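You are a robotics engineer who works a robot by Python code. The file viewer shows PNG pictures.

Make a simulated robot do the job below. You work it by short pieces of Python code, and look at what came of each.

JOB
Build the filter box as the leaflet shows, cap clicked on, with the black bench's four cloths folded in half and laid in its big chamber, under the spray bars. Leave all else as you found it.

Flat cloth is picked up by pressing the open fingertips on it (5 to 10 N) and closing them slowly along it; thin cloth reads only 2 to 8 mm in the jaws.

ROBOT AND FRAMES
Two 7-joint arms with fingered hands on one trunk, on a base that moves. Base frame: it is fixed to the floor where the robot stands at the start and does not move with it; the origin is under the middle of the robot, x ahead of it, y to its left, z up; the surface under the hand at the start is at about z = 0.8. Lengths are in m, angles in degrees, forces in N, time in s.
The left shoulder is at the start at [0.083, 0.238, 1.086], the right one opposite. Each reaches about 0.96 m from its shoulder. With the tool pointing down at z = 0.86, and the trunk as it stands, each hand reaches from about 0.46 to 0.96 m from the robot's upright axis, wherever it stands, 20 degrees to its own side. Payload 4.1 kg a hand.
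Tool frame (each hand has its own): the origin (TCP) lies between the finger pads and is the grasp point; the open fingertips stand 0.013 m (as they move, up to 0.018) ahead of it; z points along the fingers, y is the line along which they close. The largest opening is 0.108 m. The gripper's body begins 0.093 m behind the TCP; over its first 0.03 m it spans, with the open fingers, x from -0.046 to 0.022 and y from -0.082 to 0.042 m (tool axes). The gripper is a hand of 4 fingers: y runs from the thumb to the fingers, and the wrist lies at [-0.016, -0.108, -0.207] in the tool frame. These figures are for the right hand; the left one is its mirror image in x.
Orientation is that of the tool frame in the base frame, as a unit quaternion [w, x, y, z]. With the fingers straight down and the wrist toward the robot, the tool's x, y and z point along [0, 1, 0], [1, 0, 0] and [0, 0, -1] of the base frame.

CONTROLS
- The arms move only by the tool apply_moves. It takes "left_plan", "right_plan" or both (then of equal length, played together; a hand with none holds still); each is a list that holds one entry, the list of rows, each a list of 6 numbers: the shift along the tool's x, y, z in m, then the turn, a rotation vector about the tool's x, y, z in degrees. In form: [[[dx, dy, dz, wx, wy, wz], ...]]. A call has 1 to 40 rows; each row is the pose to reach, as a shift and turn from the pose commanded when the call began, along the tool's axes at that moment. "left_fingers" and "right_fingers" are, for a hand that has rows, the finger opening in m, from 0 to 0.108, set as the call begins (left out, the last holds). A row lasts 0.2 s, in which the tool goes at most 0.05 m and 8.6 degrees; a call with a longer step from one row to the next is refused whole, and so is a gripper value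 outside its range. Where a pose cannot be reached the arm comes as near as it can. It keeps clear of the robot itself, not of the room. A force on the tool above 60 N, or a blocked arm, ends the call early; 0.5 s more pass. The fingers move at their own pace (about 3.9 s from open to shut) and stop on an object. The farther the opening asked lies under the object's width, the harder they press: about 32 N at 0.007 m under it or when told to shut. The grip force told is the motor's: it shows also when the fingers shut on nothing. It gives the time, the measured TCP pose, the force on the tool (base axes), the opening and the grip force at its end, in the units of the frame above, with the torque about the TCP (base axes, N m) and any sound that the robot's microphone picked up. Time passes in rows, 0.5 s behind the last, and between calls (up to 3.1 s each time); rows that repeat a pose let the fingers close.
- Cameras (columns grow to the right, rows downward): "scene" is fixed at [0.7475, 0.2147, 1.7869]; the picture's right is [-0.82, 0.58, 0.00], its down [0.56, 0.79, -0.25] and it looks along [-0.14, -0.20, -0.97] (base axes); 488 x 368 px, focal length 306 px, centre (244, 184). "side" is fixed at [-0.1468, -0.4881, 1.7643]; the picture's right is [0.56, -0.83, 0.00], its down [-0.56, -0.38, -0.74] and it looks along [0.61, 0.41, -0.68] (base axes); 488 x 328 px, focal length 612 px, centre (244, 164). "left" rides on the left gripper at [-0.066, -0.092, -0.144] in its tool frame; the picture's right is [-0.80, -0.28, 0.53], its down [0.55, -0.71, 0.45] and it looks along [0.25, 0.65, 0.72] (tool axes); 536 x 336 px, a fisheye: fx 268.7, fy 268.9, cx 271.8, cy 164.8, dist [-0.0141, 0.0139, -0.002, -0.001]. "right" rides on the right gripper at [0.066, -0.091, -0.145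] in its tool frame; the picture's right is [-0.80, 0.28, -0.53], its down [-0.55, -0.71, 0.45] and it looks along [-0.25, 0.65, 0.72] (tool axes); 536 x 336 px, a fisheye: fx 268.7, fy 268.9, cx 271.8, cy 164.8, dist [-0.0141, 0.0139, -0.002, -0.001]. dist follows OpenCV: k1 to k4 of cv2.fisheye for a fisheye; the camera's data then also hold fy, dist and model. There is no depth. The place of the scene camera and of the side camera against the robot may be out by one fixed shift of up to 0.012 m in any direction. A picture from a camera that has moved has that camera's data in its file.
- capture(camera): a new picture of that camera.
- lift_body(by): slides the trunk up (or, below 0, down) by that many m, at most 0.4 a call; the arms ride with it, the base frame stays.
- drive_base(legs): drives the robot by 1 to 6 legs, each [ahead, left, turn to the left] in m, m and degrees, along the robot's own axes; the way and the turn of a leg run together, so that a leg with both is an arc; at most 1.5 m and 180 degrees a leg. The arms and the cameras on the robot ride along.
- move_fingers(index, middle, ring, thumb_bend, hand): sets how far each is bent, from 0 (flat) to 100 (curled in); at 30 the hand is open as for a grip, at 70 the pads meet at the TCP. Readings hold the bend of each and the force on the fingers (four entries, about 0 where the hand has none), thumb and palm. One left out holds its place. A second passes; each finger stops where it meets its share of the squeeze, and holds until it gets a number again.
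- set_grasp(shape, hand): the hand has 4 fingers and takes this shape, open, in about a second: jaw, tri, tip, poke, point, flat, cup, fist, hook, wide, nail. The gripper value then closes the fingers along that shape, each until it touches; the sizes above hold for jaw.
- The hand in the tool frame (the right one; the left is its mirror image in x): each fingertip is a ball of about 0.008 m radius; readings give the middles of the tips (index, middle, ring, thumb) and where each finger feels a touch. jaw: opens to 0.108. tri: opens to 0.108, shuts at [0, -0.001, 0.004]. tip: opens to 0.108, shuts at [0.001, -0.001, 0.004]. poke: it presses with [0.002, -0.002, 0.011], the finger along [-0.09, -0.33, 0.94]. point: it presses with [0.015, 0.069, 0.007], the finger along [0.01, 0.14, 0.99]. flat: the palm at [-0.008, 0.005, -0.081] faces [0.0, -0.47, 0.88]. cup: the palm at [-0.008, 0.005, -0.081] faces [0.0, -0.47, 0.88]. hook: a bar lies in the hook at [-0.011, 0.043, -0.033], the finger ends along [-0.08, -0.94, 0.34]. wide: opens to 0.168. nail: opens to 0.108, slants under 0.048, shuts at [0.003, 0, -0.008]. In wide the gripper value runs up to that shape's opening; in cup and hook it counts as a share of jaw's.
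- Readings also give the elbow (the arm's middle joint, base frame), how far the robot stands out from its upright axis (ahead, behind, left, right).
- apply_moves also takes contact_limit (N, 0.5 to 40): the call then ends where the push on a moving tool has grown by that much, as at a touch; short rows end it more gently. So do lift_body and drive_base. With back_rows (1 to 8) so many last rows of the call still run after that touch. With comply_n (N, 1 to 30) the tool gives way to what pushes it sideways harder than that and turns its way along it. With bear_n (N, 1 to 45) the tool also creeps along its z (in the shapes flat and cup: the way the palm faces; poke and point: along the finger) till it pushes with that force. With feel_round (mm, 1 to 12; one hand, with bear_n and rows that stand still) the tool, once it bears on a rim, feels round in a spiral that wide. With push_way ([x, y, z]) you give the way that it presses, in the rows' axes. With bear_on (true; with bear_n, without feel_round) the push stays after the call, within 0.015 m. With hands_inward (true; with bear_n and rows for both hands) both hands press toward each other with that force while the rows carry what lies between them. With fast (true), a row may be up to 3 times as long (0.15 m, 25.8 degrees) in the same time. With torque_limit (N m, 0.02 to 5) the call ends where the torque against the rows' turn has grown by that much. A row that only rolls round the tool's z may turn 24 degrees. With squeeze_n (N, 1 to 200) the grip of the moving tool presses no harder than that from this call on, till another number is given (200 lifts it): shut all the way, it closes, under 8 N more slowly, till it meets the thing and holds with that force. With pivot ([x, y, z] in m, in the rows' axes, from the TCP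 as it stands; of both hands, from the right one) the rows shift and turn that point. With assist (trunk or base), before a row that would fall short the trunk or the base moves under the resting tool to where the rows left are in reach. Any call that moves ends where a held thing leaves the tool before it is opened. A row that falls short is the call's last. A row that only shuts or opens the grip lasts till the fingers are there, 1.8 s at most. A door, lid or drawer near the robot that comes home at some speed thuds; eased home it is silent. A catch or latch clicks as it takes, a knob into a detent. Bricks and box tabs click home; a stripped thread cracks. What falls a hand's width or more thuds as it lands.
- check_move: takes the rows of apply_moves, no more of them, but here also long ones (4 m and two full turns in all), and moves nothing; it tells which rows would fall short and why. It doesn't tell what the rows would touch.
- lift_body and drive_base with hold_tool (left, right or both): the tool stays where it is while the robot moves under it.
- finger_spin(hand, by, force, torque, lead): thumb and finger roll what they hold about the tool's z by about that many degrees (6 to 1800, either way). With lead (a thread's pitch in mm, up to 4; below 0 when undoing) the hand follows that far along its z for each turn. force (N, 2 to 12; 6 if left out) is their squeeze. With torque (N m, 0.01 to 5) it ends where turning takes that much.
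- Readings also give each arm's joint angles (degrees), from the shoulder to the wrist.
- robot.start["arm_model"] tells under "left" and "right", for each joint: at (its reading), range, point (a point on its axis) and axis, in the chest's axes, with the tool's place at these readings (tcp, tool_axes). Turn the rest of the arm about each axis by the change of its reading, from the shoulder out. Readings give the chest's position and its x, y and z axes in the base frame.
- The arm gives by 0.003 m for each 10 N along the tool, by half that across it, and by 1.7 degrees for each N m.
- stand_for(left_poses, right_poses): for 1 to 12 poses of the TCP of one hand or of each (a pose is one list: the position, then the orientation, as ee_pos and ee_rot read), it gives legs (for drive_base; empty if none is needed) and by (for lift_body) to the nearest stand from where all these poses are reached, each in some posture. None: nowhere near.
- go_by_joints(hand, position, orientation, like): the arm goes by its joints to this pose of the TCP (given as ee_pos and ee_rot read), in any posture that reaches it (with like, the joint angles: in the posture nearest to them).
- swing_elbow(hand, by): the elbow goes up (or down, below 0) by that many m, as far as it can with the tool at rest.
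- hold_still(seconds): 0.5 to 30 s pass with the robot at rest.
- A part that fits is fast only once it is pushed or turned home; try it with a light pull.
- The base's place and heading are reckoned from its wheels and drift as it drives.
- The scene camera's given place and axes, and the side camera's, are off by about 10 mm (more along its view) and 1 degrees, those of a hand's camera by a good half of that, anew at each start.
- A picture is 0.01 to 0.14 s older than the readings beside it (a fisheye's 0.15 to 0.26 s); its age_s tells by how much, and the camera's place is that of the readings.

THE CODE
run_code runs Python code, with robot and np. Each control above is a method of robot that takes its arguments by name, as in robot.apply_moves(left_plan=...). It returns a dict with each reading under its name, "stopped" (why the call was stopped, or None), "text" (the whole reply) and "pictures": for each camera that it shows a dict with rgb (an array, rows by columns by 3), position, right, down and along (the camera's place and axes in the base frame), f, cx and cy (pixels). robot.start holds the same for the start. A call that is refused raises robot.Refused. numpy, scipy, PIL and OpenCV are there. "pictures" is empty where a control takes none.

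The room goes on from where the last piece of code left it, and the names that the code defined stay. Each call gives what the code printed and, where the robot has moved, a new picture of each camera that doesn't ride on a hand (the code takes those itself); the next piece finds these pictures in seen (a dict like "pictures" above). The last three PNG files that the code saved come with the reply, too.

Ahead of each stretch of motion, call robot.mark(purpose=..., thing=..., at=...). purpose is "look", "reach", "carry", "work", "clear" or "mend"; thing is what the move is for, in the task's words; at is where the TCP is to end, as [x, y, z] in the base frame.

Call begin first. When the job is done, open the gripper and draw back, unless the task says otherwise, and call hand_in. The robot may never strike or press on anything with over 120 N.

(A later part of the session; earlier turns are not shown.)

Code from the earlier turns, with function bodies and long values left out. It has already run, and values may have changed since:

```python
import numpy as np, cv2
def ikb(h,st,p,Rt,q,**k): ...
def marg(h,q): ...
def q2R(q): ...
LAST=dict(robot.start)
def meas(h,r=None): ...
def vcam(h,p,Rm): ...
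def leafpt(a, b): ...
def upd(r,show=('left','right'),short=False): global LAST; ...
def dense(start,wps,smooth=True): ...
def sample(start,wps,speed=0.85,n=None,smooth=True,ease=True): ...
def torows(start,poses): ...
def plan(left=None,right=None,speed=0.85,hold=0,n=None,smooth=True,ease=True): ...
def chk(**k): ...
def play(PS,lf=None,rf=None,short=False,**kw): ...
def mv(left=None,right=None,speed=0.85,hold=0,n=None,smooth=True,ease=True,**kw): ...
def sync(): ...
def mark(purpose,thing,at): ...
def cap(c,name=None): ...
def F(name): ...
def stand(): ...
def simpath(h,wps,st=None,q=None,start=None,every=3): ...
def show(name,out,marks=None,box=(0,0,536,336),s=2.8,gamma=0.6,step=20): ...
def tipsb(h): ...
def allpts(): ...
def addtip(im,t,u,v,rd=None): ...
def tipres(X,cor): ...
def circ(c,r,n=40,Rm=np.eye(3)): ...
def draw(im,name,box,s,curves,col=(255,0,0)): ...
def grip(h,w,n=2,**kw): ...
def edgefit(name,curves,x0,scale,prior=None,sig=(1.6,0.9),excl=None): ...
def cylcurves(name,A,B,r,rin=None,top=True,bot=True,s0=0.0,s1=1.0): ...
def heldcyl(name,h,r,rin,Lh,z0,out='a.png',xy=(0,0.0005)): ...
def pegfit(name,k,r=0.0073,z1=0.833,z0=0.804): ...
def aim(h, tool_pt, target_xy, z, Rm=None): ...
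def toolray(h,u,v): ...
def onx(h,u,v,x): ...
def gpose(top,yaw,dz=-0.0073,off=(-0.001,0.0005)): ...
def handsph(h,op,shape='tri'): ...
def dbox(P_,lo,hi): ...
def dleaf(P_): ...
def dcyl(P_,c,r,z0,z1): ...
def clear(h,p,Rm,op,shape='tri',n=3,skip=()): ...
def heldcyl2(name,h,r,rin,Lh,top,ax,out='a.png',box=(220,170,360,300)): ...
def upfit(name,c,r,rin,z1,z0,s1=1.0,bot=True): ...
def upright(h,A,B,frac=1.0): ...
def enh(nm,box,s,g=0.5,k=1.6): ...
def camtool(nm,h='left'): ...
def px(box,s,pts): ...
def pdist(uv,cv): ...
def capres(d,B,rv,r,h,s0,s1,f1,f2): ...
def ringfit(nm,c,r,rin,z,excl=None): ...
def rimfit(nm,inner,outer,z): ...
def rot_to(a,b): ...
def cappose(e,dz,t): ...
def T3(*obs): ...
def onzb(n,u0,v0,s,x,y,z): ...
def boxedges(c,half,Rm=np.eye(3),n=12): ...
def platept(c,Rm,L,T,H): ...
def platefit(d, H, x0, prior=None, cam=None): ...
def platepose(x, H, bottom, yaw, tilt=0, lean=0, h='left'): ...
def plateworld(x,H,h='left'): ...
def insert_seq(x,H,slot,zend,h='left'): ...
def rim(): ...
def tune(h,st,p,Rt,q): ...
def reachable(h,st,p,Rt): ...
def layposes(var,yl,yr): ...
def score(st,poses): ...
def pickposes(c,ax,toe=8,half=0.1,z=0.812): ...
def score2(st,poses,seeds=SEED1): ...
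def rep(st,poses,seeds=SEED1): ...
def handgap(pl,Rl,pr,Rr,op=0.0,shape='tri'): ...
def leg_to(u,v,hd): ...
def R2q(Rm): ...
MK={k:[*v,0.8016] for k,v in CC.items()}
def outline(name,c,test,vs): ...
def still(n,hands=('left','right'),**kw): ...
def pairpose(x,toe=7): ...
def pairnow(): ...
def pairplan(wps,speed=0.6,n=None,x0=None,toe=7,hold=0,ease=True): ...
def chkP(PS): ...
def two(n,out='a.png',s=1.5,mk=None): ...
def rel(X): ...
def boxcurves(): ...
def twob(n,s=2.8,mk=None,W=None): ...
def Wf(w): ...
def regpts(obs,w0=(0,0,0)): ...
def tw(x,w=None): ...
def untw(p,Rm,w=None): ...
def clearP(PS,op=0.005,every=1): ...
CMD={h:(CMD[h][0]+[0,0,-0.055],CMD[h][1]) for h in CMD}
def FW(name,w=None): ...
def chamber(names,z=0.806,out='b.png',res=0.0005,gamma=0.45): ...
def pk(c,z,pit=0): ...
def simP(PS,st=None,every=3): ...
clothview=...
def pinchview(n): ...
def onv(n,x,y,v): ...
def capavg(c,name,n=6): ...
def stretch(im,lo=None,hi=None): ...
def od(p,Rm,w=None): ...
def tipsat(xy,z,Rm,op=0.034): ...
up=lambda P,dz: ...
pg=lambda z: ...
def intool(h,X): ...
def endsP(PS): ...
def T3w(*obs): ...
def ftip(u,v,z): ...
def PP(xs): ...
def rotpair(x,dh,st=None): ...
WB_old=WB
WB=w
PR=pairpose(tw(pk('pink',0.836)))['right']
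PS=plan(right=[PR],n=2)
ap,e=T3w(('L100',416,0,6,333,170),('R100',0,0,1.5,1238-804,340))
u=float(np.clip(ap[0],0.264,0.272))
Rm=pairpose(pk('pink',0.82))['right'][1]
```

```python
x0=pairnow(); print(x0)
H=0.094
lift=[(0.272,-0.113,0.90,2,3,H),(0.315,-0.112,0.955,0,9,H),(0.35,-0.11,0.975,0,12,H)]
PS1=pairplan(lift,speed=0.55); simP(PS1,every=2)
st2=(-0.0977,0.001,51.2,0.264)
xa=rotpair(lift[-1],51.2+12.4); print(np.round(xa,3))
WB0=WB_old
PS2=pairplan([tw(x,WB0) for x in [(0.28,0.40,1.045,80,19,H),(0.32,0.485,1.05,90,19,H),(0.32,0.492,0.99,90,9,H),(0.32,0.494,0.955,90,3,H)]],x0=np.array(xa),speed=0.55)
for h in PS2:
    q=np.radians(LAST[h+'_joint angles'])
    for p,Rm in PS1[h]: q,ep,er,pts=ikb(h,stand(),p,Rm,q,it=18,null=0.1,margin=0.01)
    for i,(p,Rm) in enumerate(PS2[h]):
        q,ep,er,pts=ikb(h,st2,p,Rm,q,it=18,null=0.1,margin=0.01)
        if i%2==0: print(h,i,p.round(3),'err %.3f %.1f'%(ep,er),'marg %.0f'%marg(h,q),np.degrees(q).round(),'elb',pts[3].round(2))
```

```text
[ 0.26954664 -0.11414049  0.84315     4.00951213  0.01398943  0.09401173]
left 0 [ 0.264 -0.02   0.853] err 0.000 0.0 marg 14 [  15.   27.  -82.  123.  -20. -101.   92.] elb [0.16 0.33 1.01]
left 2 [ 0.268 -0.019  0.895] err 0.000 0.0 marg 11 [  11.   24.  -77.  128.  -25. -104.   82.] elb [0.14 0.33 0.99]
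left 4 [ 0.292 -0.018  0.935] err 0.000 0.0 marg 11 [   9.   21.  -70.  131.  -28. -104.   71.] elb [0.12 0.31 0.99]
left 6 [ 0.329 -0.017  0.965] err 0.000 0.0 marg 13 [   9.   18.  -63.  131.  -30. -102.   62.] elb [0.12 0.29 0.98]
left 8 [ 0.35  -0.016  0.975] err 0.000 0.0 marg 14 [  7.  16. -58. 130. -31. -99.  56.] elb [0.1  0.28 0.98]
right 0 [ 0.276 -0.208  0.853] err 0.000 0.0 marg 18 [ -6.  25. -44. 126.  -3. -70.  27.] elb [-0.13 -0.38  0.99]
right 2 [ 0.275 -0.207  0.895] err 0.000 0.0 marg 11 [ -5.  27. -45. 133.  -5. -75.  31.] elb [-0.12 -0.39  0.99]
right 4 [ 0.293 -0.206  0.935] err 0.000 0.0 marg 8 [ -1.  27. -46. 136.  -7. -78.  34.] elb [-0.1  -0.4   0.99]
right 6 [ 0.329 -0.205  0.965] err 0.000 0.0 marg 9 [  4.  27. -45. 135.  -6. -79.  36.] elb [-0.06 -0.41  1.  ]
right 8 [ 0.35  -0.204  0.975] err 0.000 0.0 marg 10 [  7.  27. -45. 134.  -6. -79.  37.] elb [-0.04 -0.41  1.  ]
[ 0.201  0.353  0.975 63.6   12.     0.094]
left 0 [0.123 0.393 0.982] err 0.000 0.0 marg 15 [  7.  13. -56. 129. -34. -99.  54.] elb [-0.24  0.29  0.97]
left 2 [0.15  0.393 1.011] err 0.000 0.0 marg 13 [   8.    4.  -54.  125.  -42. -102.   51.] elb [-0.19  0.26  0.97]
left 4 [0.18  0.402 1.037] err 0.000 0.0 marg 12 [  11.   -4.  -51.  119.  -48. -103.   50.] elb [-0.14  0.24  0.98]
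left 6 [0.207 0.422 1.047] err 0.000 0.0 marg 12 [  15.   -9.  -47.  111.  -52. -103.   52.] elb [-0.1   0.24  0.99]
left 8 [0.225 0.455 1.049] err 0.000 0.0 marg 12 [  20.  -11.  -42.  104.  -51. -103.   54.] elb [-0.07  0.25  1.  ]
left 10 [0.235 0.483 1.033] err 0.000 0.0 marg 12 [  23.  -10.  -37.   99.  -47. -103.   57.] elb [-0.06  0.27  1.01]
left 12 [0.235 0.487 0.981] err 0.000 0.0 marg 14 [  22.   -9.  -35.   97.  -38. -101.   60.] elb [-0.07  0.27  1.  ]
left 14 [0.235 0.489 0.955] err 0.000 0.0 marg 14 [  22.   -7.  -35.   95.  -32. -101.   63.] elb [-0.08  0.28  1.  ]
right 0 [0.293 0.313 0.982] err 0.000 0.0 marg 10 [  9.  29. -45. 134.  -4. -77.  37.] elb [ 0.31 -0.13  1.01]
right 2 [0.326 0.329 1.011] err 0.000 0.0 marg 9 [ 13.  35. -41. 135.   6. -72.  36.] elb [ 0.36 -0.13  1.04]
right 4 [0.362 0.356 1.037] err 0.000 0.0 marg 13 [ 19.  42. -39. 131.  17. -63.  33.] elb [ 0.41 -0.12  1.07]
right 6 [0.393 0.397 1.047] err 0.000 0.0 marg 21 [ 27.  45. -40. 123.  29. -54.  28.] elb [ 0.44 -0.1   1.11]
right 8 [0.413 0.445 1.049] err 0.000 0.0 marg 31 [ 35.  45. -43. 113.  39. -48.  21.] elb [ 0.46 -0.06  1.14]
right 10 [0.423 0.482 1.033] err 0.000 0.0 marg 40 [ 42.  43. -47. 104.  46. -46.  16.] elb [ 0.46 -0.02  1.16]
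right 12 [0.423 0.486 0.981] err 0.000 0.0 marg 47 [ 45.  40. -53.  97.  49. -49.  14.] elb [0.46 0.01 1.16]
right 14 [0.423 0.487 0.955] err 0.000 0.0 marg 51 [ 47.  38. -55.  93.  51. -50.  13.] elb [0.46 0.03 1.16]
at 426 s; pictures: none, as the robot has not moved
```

```python
mark('work','pink cloth',(0.35,-0.11,0.975))
r=play(PS1,short=True)
two(103); show('L103','L.png'); show('R103','R.png')
```

```text
t 429.0 stopped: None
  TEXT: left joints allow a turn about the tool's z of: [130.0, -40.0] | right joints allow a turn about the tool's z of: [30.0, -310.0]
  left p [ 0.3503 -0.0162  0.9747] yaw -7.0 z [ 0.218 -0.002 -0.976] F [-0.1 -0.1 -2. ] T [-0.33 -0.41 -0.02] open 0.0027 grip 7.5 [0.1, 0.0, 0.0, 0.0, 0.0, 0.0]
  right p [ 0.3504 -0.2045  0.9731] yaw 6.9 z [ 0.214  0.005 -0.977] F [-1.9  0.3  0. ] T [-0.01 -0.41 -0.02] open 0.0 grip 7.3 [0.0, 0.1, 0.0, 0.1, 0.0, 0.0]
at 430 s; pictures: scene, side, a.png, L.png, R.png
```

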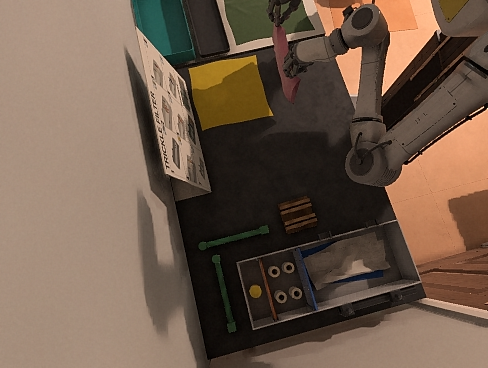

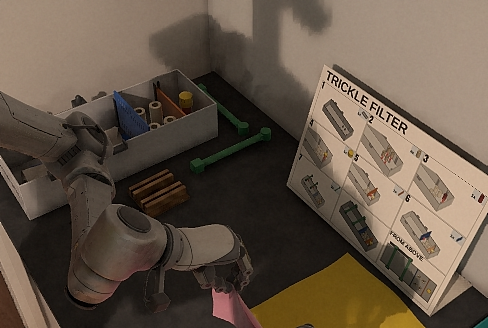

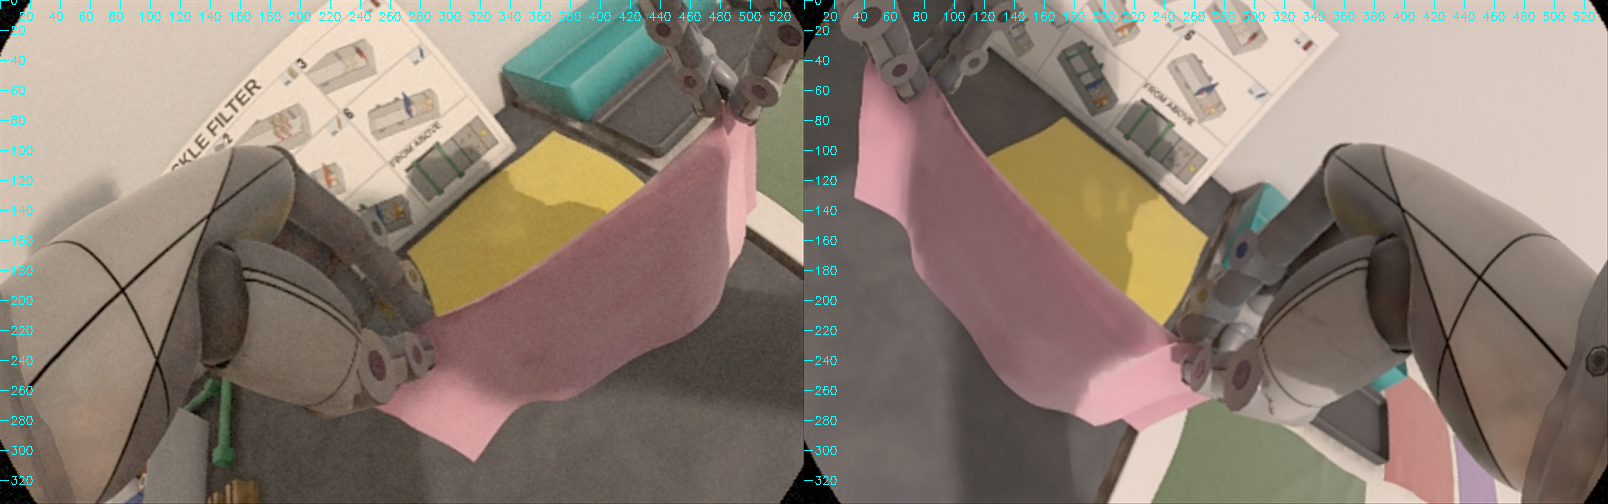

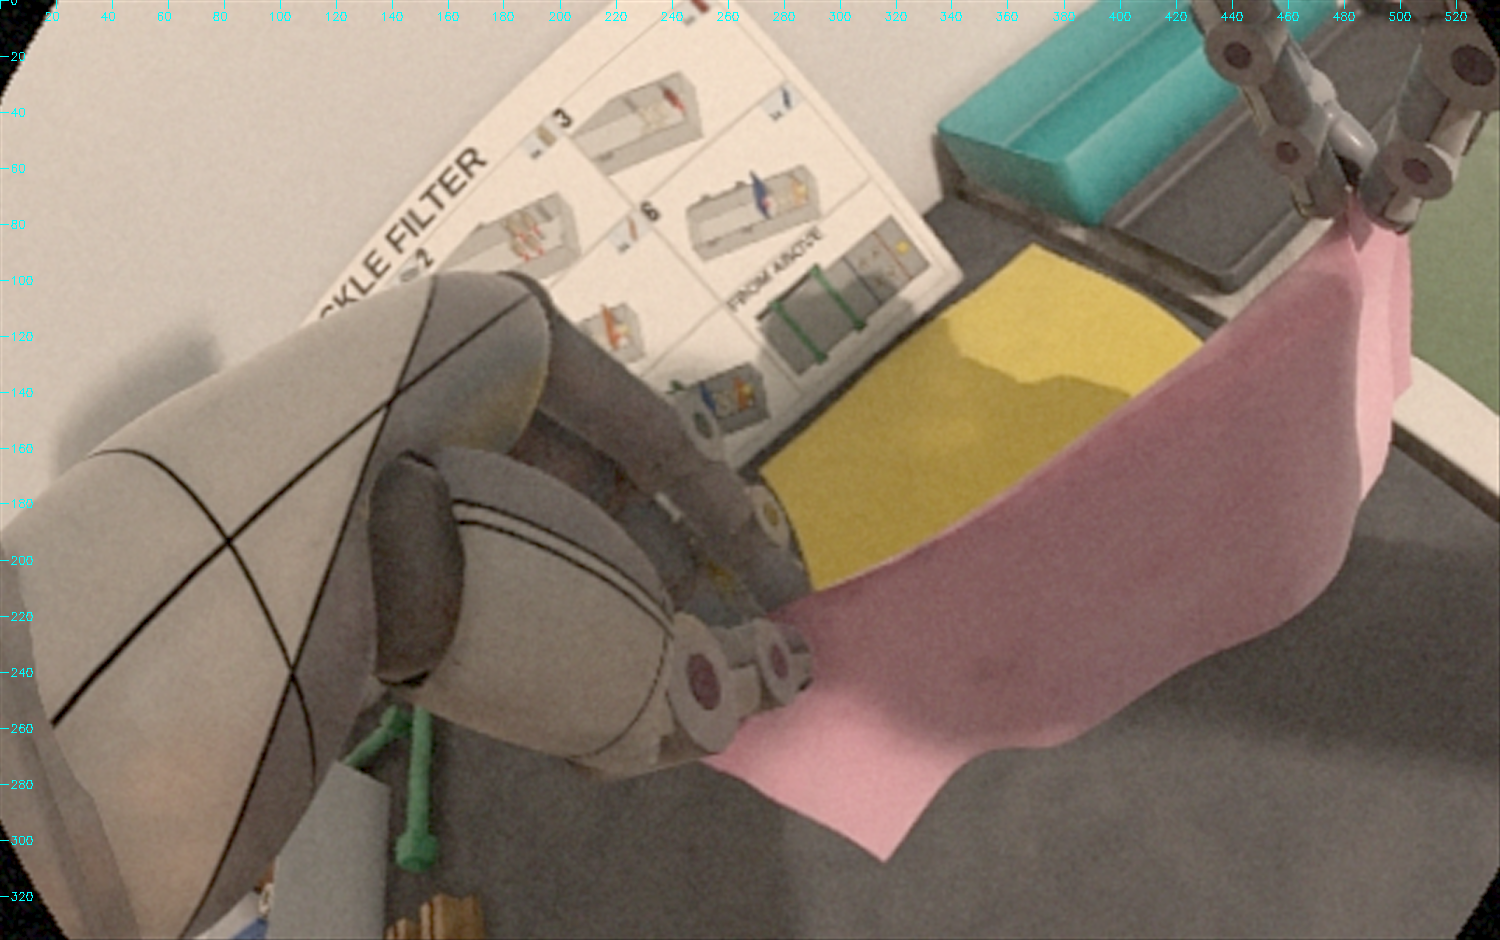

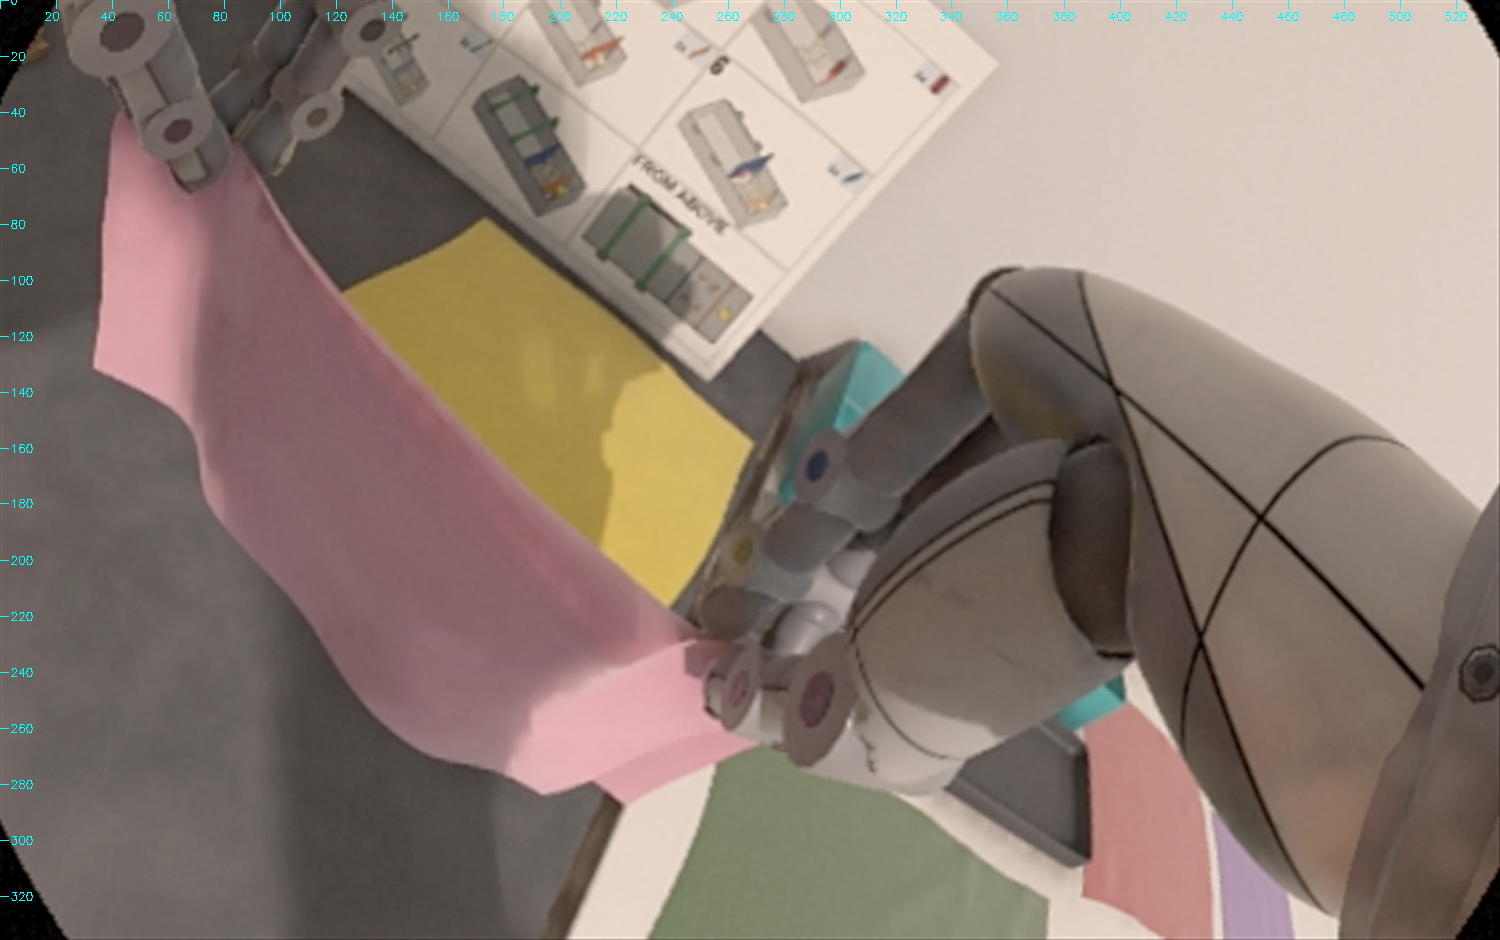

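```python
mark('carry','pink cloth',(0.322,0.585,0.84))
WB_pink=WB
r=robot.drive_base(legs=[[0,0,65.5]]); upd(r,short=True); sync(); print(stand(), pairnow())
WB=WB_old
PS=pairplan([tw(x) for x in [(0.275,0.395,1.045,79,19,H),(0.32,0.49,1.052,90,19,H)]],speed=0.55)
r=play(PS)
two(104); twob(104,mk=MK,W=Wf(WB))
```

```text
t 434.9 stopped: None
  left p [0.1024 0.4014 0.9745] yaw 58.2 z [ 0.093  0.197 -0.976] F [-0.  -0.5 -1.6] T [ 0.28 -0.49  0.02] open 0.0027 grip 7.5 [0.0, 0.0, 0.0, 0.0, 0.0, 0.0]
  right p [0.2736 0.3234 0.9732] yaw 72.5 z [ 0.088  0.197 -0.976] F [-0.3 -1.1 -1.1] T [ 0.4  -0.05  0.07] open 0.0004 grip 7.4 [0.0, 0.0, 0.0, 0.0, 0.0, 0.0]
(np.float64(-0.09660336978866332), np.float64(0.0035845425753882154), 52.8, 0.2639) [ 0.18803542  0.36241162  0.97385    65.50621569 12.02246999  0.09408334]
t 439.0 stopped: None
  TEXT: left joints allow a turn about the tool's z of: [310.0, -10.0] | right joints allow a turn about the tool's z of: [20.0, -200.0]
  left p [0.2361 0.4842 1.0516] yaw 82.1 z [ 0.003  0.336 -0.942] F [ 1.1 -0.4 -1.4] T [ 0.22 -0.18  0.16] open 0.003 grip 7.5 [0.1, 0.0, 0.0, 0.0, 0.1, 0.0]
    q [32.2, -0.5, -48.9, 101.9, -35.7, -113.2, 67.5] elbow [-0.075  0.347  1.029] tips [[-0.0076, 0.0117, 0.0035], [0.0097, 0.0066, 0.0038], [0.0269, -0.0048, -0.0714], [-0.0015, -0.0043, 0.0016]] chest z 1.3451
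  right p [0.4227 0.4833 1.0516] yaw 96.9 z [ 0.005  0.334 -0.943] F [ 0.9 -0.6  0.7] T [0.08 0.13 0.21] open 0.0008 grip 7.4 [0.0, 0.1, 0.1, 0.1, 0.0, 0.0]
    q [32.8, 32.7, -28.4, 107.6, 43.1, -58.4, 3.3] elbow [ 0.414 -0.005  1.089] tips [[0.0092, 0.0004, 0.0029], [-0.0086, -0.001, 0.0031], [-0.0268, -0.0036, -0.0704], [0.0002, -0.016, 0.0033]] chest z 1.3451
at 440 s; pictures: scene, side, a.png, L.png, R.png
```

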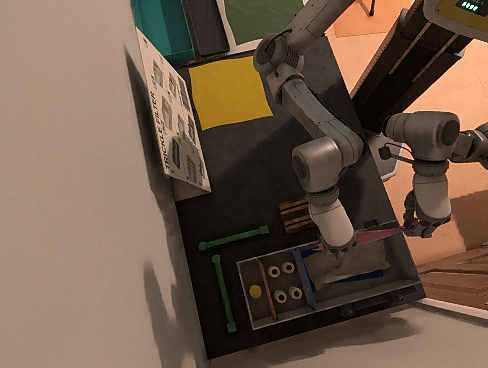

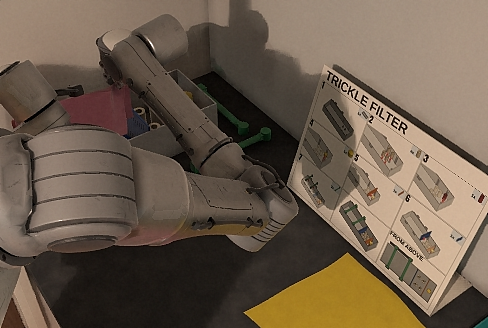

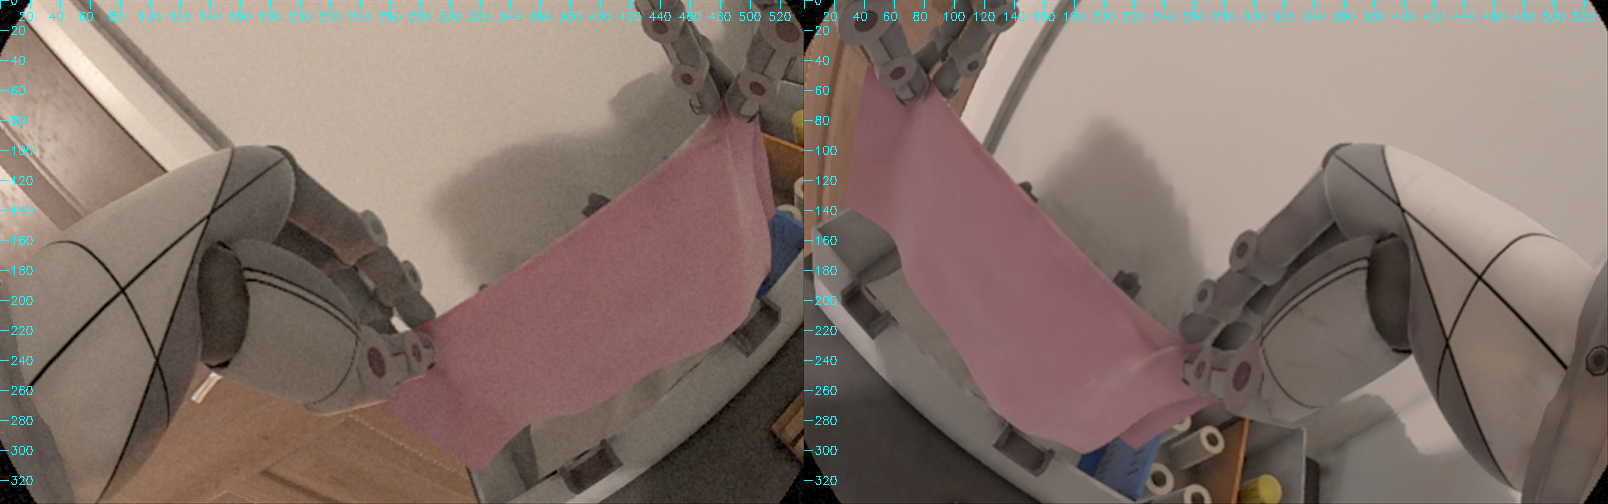

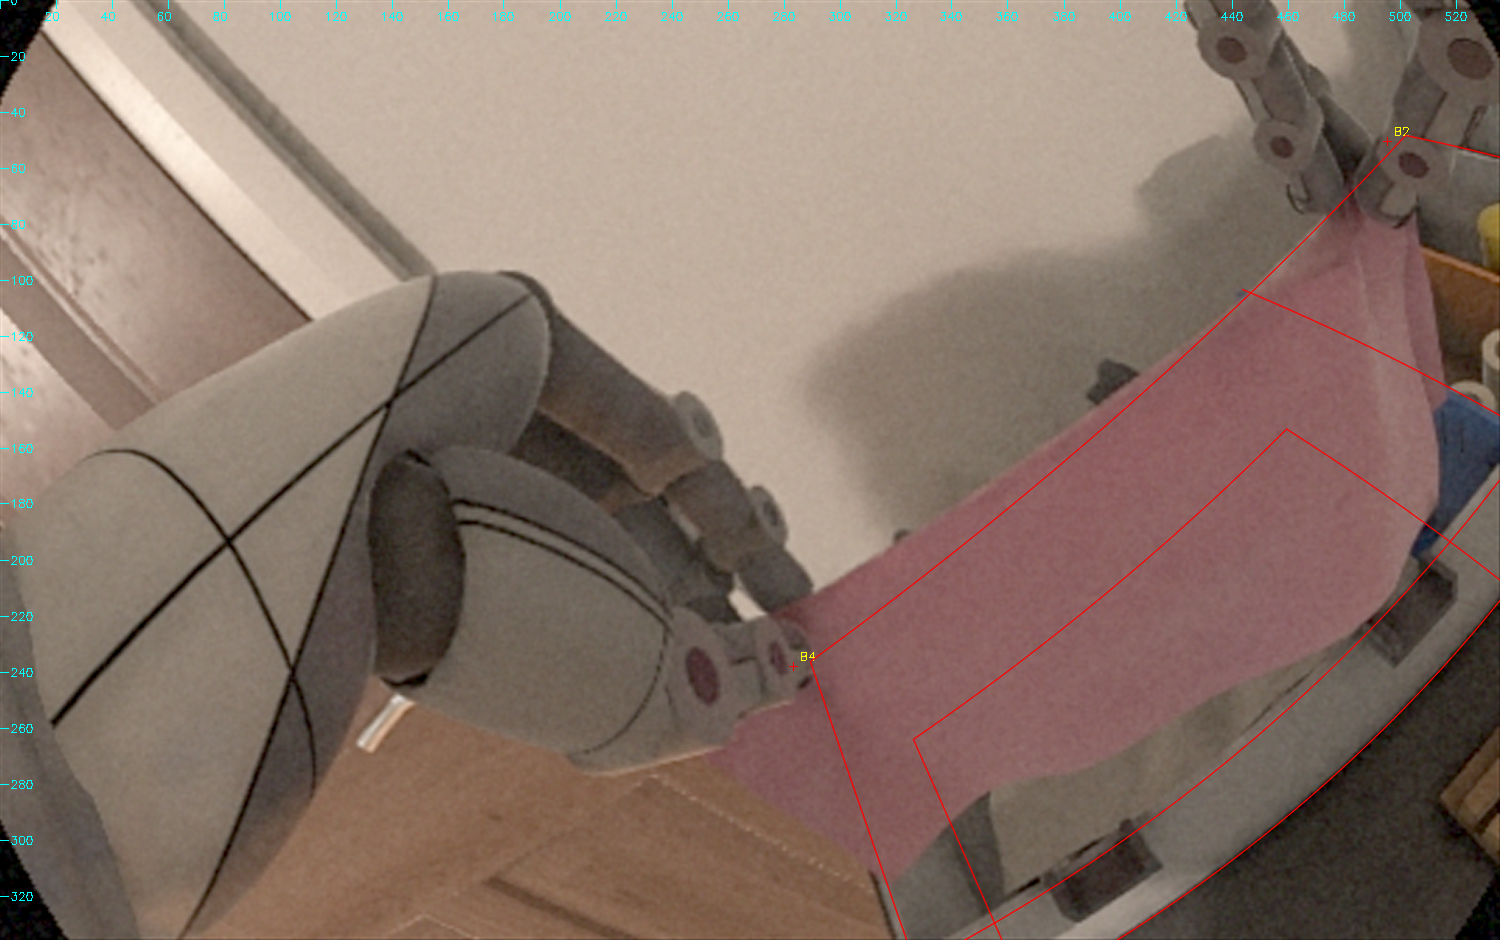

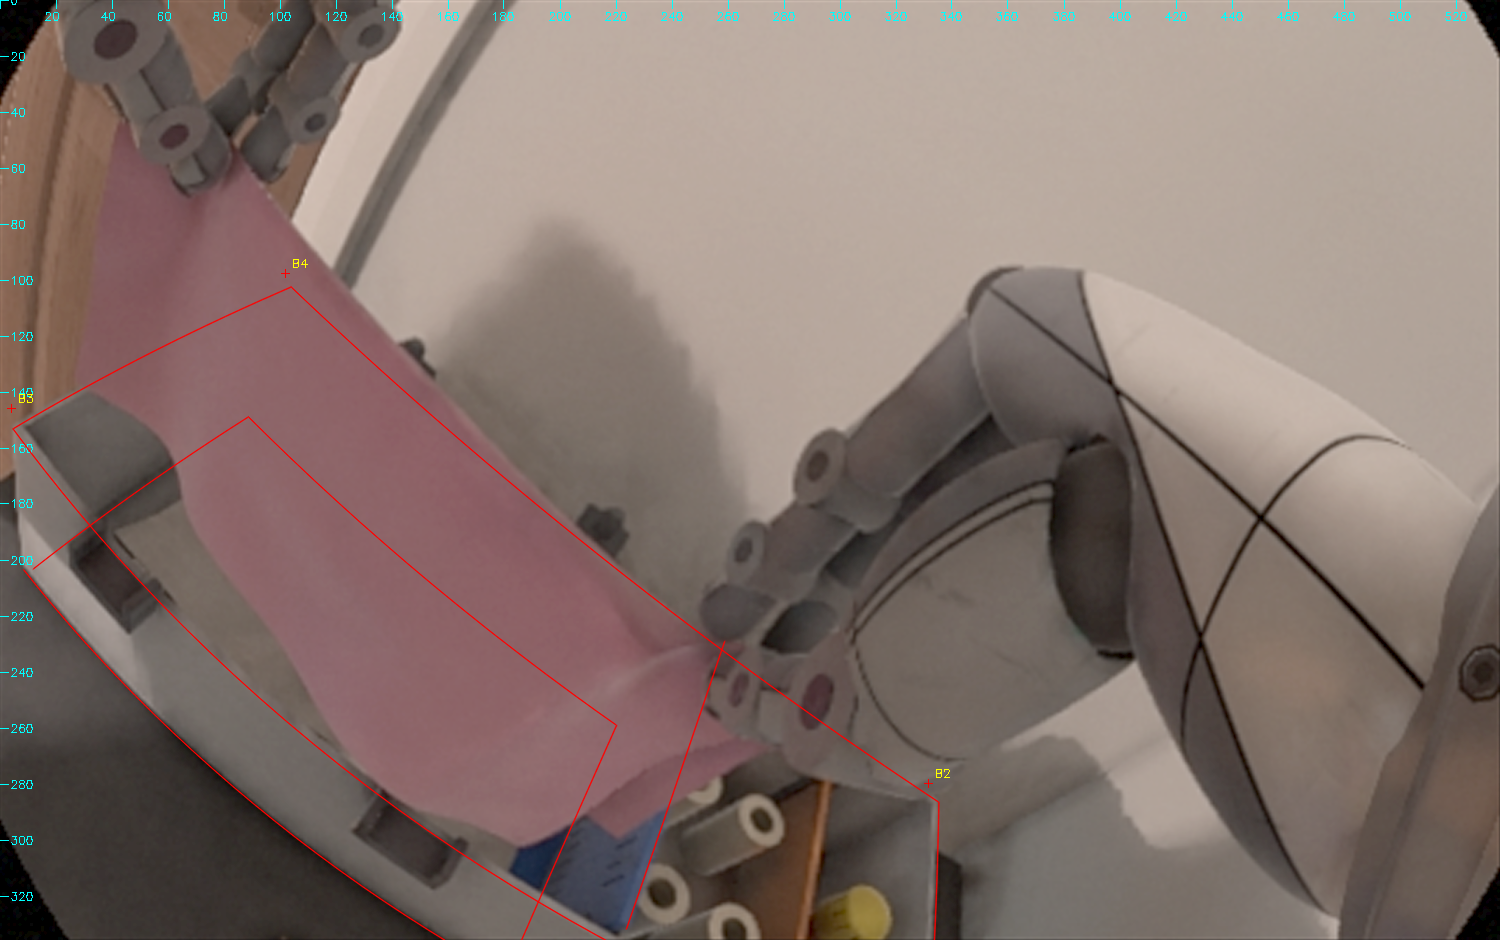

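```python
print(T3w(('L104',0,0,2.8,897,880),('R104',0,0,2.8,75,392)), T3w(('L104',0,0,2.8,1447,400),('R104',0,0,2.8,618,838)))
U=0.322
PS=pairplan([tw(x) for x in [(U,0.503,1.035,90,16,H),(U,0.50,0.99,90,8,H),(U,0.498,0.955,90,3,H),(U,0.51,0.928,90,2,H),(U,0.536,0.905,90,2,H),(U,0.56,0.882,90,2,H)]],speed=0.4)
clearP(PS,0.0)
r=play(PS,short=True)
two(105); show('L105','L.png'); show('R105','R.png'); chamber(['L105','R105'],z=0.812,gamma=0.5)
```

```text
(array([0.1816, 0.4927, 0.9168]), 1.6) (array([0.4455, 0.4878, 0.9355]), 0.3)
t 443.6 stopped: None
  TEXT: left joints allow a turn about the tool's z of: [200.0, -50.0] | right joints allow a turn about the tool's z of: [20.0, -40.0]
  left p [0.2381 0.5545 0.8818] yaw 82.6 z [ 0.003  0.043 -0.999] F [ 0.1  1.2 -2. ] T [ 0.11 -0.12 -0.12] open 0.0027 grip 7.1 [0.1, 0.0, 0.0, 0.1, 0.0, 0.1]
  right p [0.425  0.5536 0.8818] yaw 96.6 z [-0.001  0.045 -0.999] F [ 0.4  0.  -0.1] T [0.05 0.14 0.15] open 0.0004 grip 7.6 [0.1, 0.1, 0.0, 0.0, 0.1, 0.0]
at 444 s; pictures: scene, side, L.png, R.png, b.png
```

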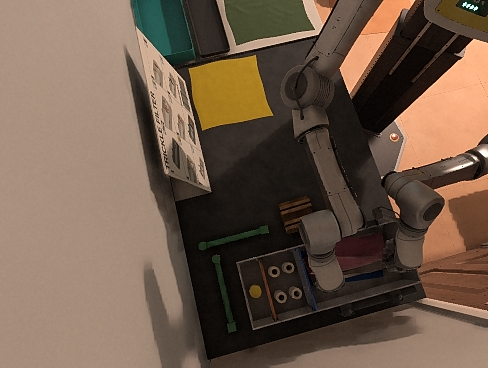

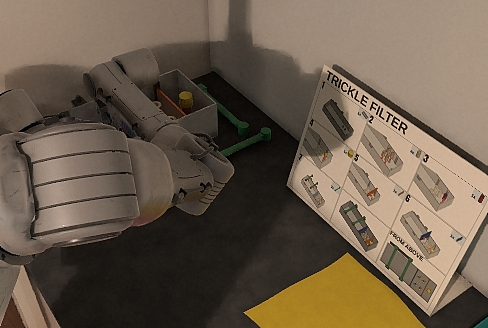

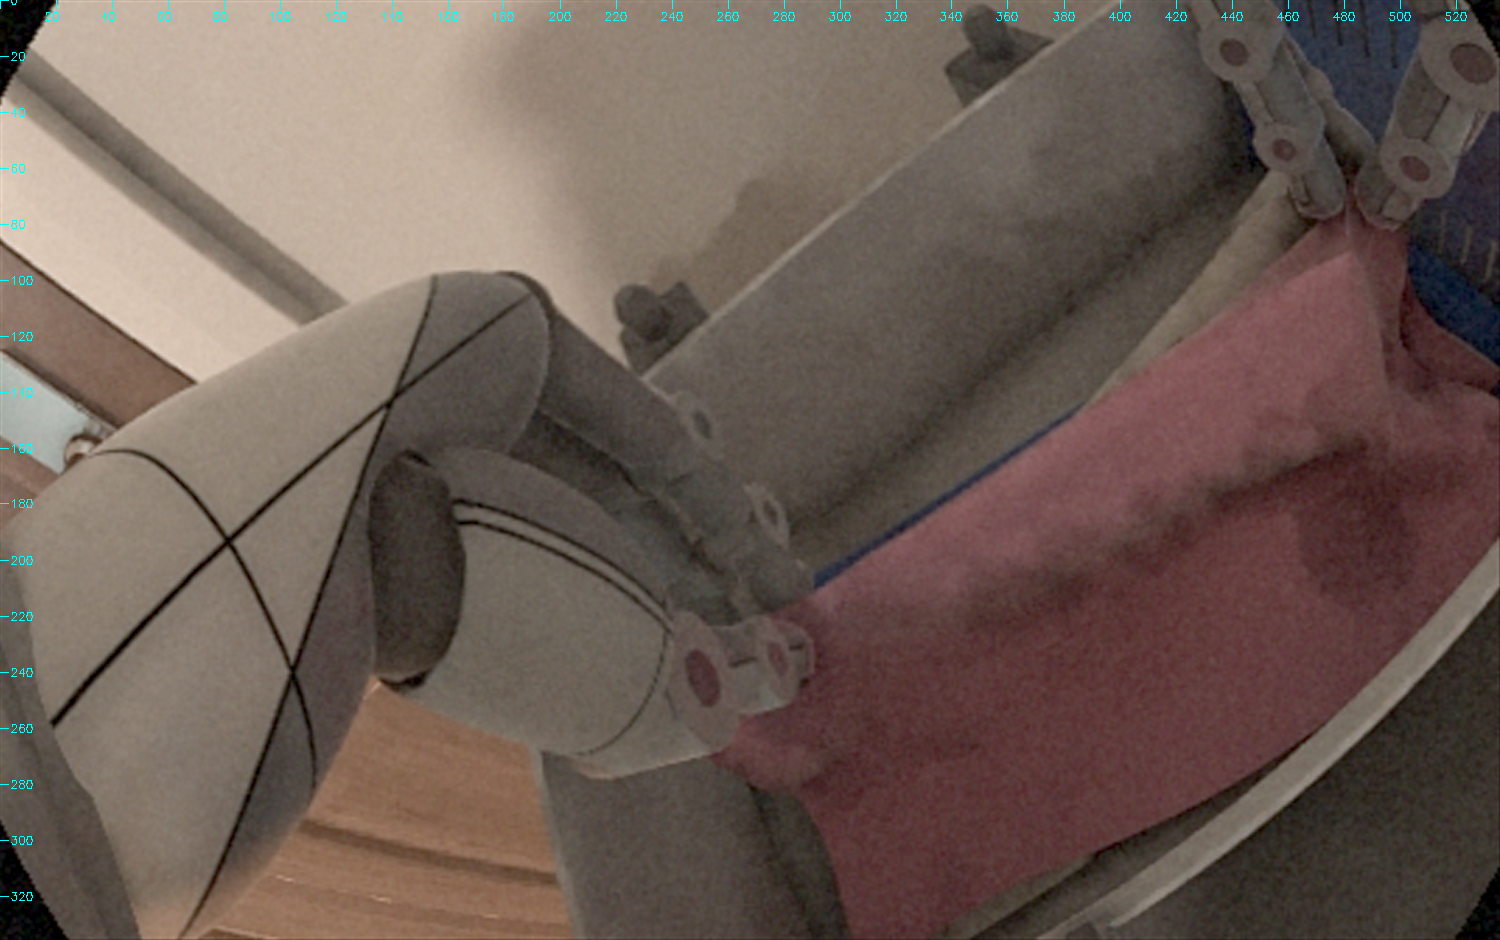

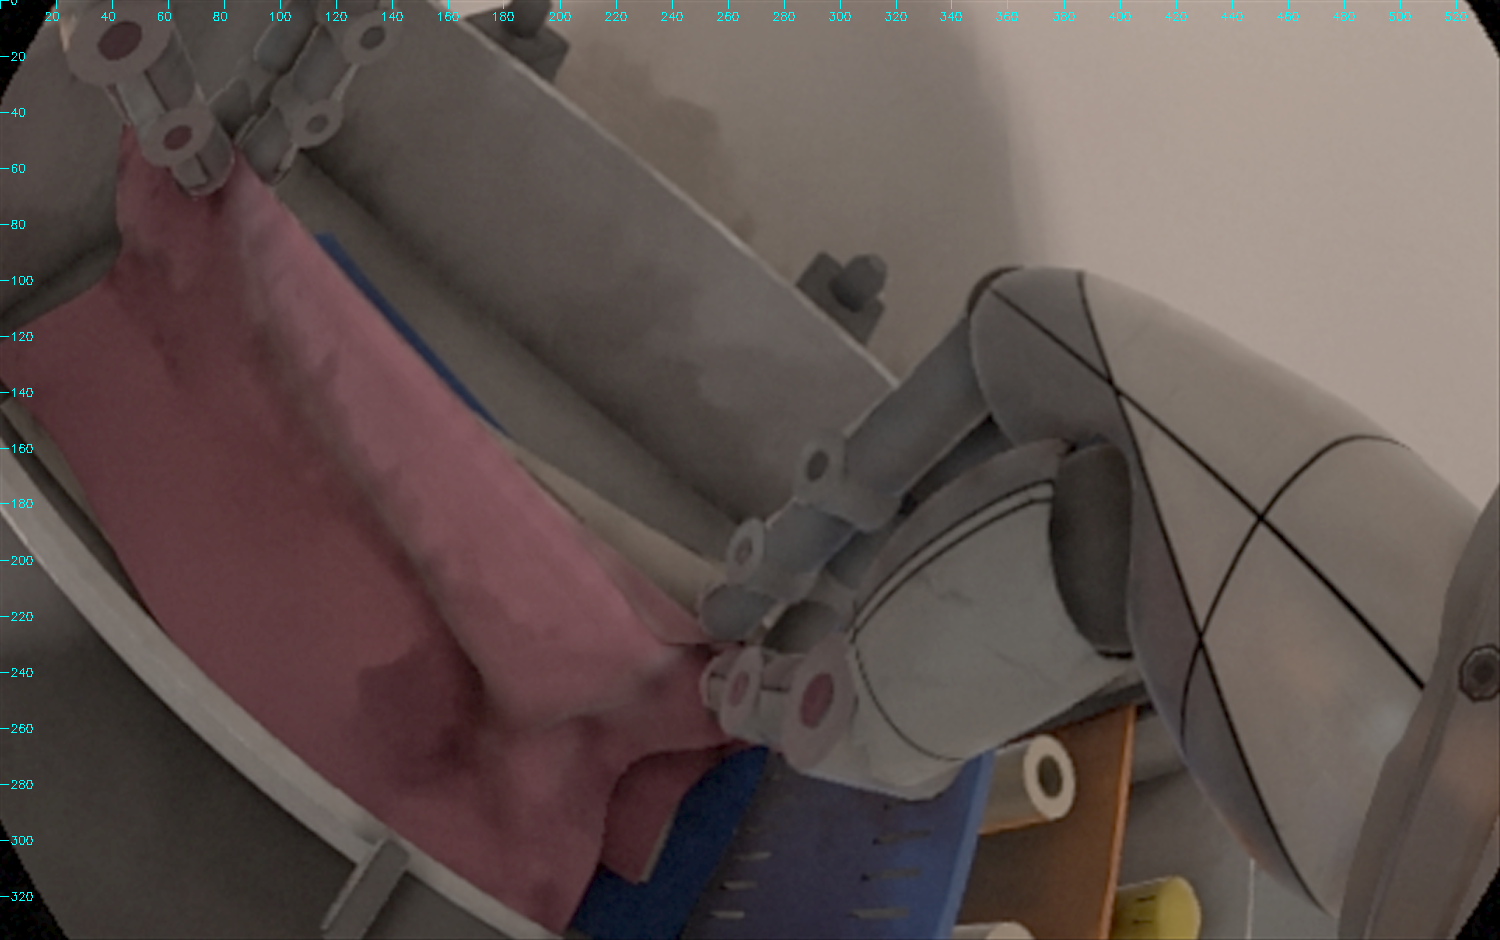

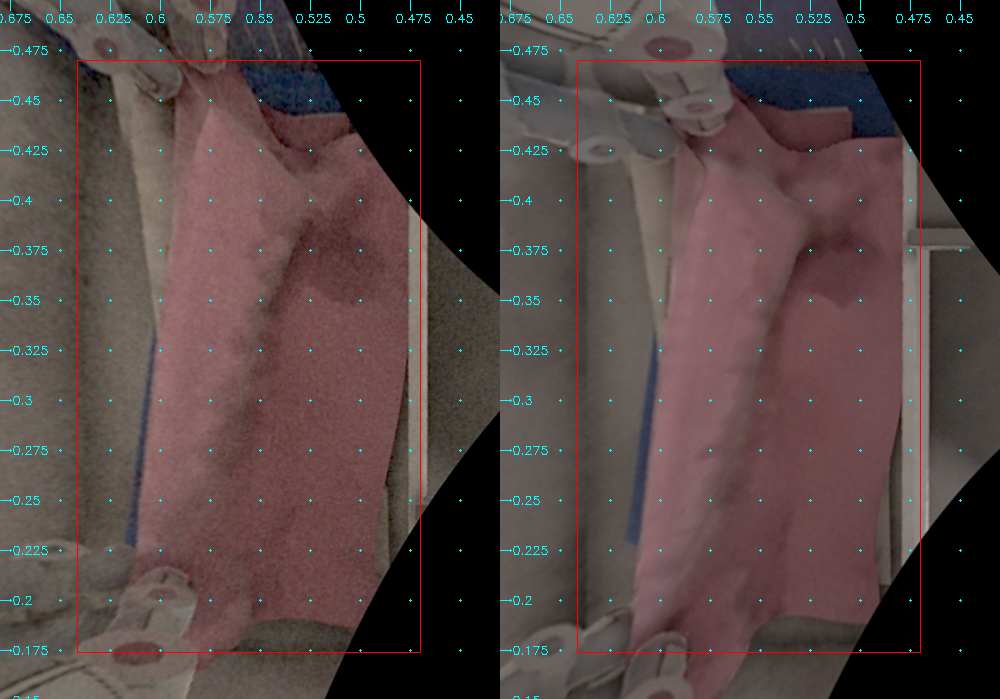

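```python
PS=pairplan([tw(x) for x in [(U,0.578,0.863,90,2.5,H),(U,0.586,0.845,90,3,H)]],n=5)
r=play(PS,short=True)
mark('clear','pink cloth',(0.322,0.555,0.96))
PS=pairplan([tw(x) for x in [(U,0.581,0.88,90,3,H),(U,0.555,0.96,90,4,0.0965)]],speed=0.45)
for h in PS: PS[h]=[CMD[h]]*3+PS[h]
r=play(PS,lf=0.024,rf=0.024,short=True)
two(106); show('L106','L.png'); show('R106','R.png'); chamber(['L106','R106'],z=0.815,gamma=0.5)
```

```text
t 445.9 stopped: None
  TEXT: left joints allow a turn about the tool's z of: [160.0, -50.0] | right joints allow a turn about the tool's z of: [20.0, -20.0]
  left p [0.2377 0.5809 0.845 ] yaw 82.7 z [ 0.003  0.059 -0.998] F [ 1.1 -0.7 -1.7] T [ 0.29 -0.08  0.18] open 0.003 grip 7.3 [0.1, 0.1, 0.1, 0.1, 0.1, 0.1]
  right p [0.4253 0.5789 0.8454] yaw 96.7 z [-0.004  0.057 -0.998] F [ 0.8 -0.2  0.7] T [0.18 0.14 0.18] open 0.0004 grip 7.3 [0.0, 0.1, 0.0, 0.1, 0.1, 0.0]
t 449.4 stopped: None
  TEXT: left joints allow a turn about the tool's z of: [260.0, -40.0] | right joints allow a turn about the tool's z of: [30.0, -60.0]
  left p [0.2352 0.5498 0.9608] yaw 82.6 z [ 0.005  0.081 -0.997] F [ 0.3 -0.6 -2.5] T [ 0.4  -0.19  0.09] open 0.0247 grip 0.1 [0.1, 0.0, 0.0, 0.0, 0.1, 0.0]
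  right p [0.4279 0.5472 0.961 ] yaw 96.5 z [-0.003  0.079 -0.997] F [-0.4  0.9 -1.5] T [ 0.12 -0.1  -0.03] open 0.0232 grip 0.0 [0.1, 0.1, 0.0, 0.1, 0.0, 0.0]
at 449 s; pictures: scene, side, L.png, R.png, b.png
```

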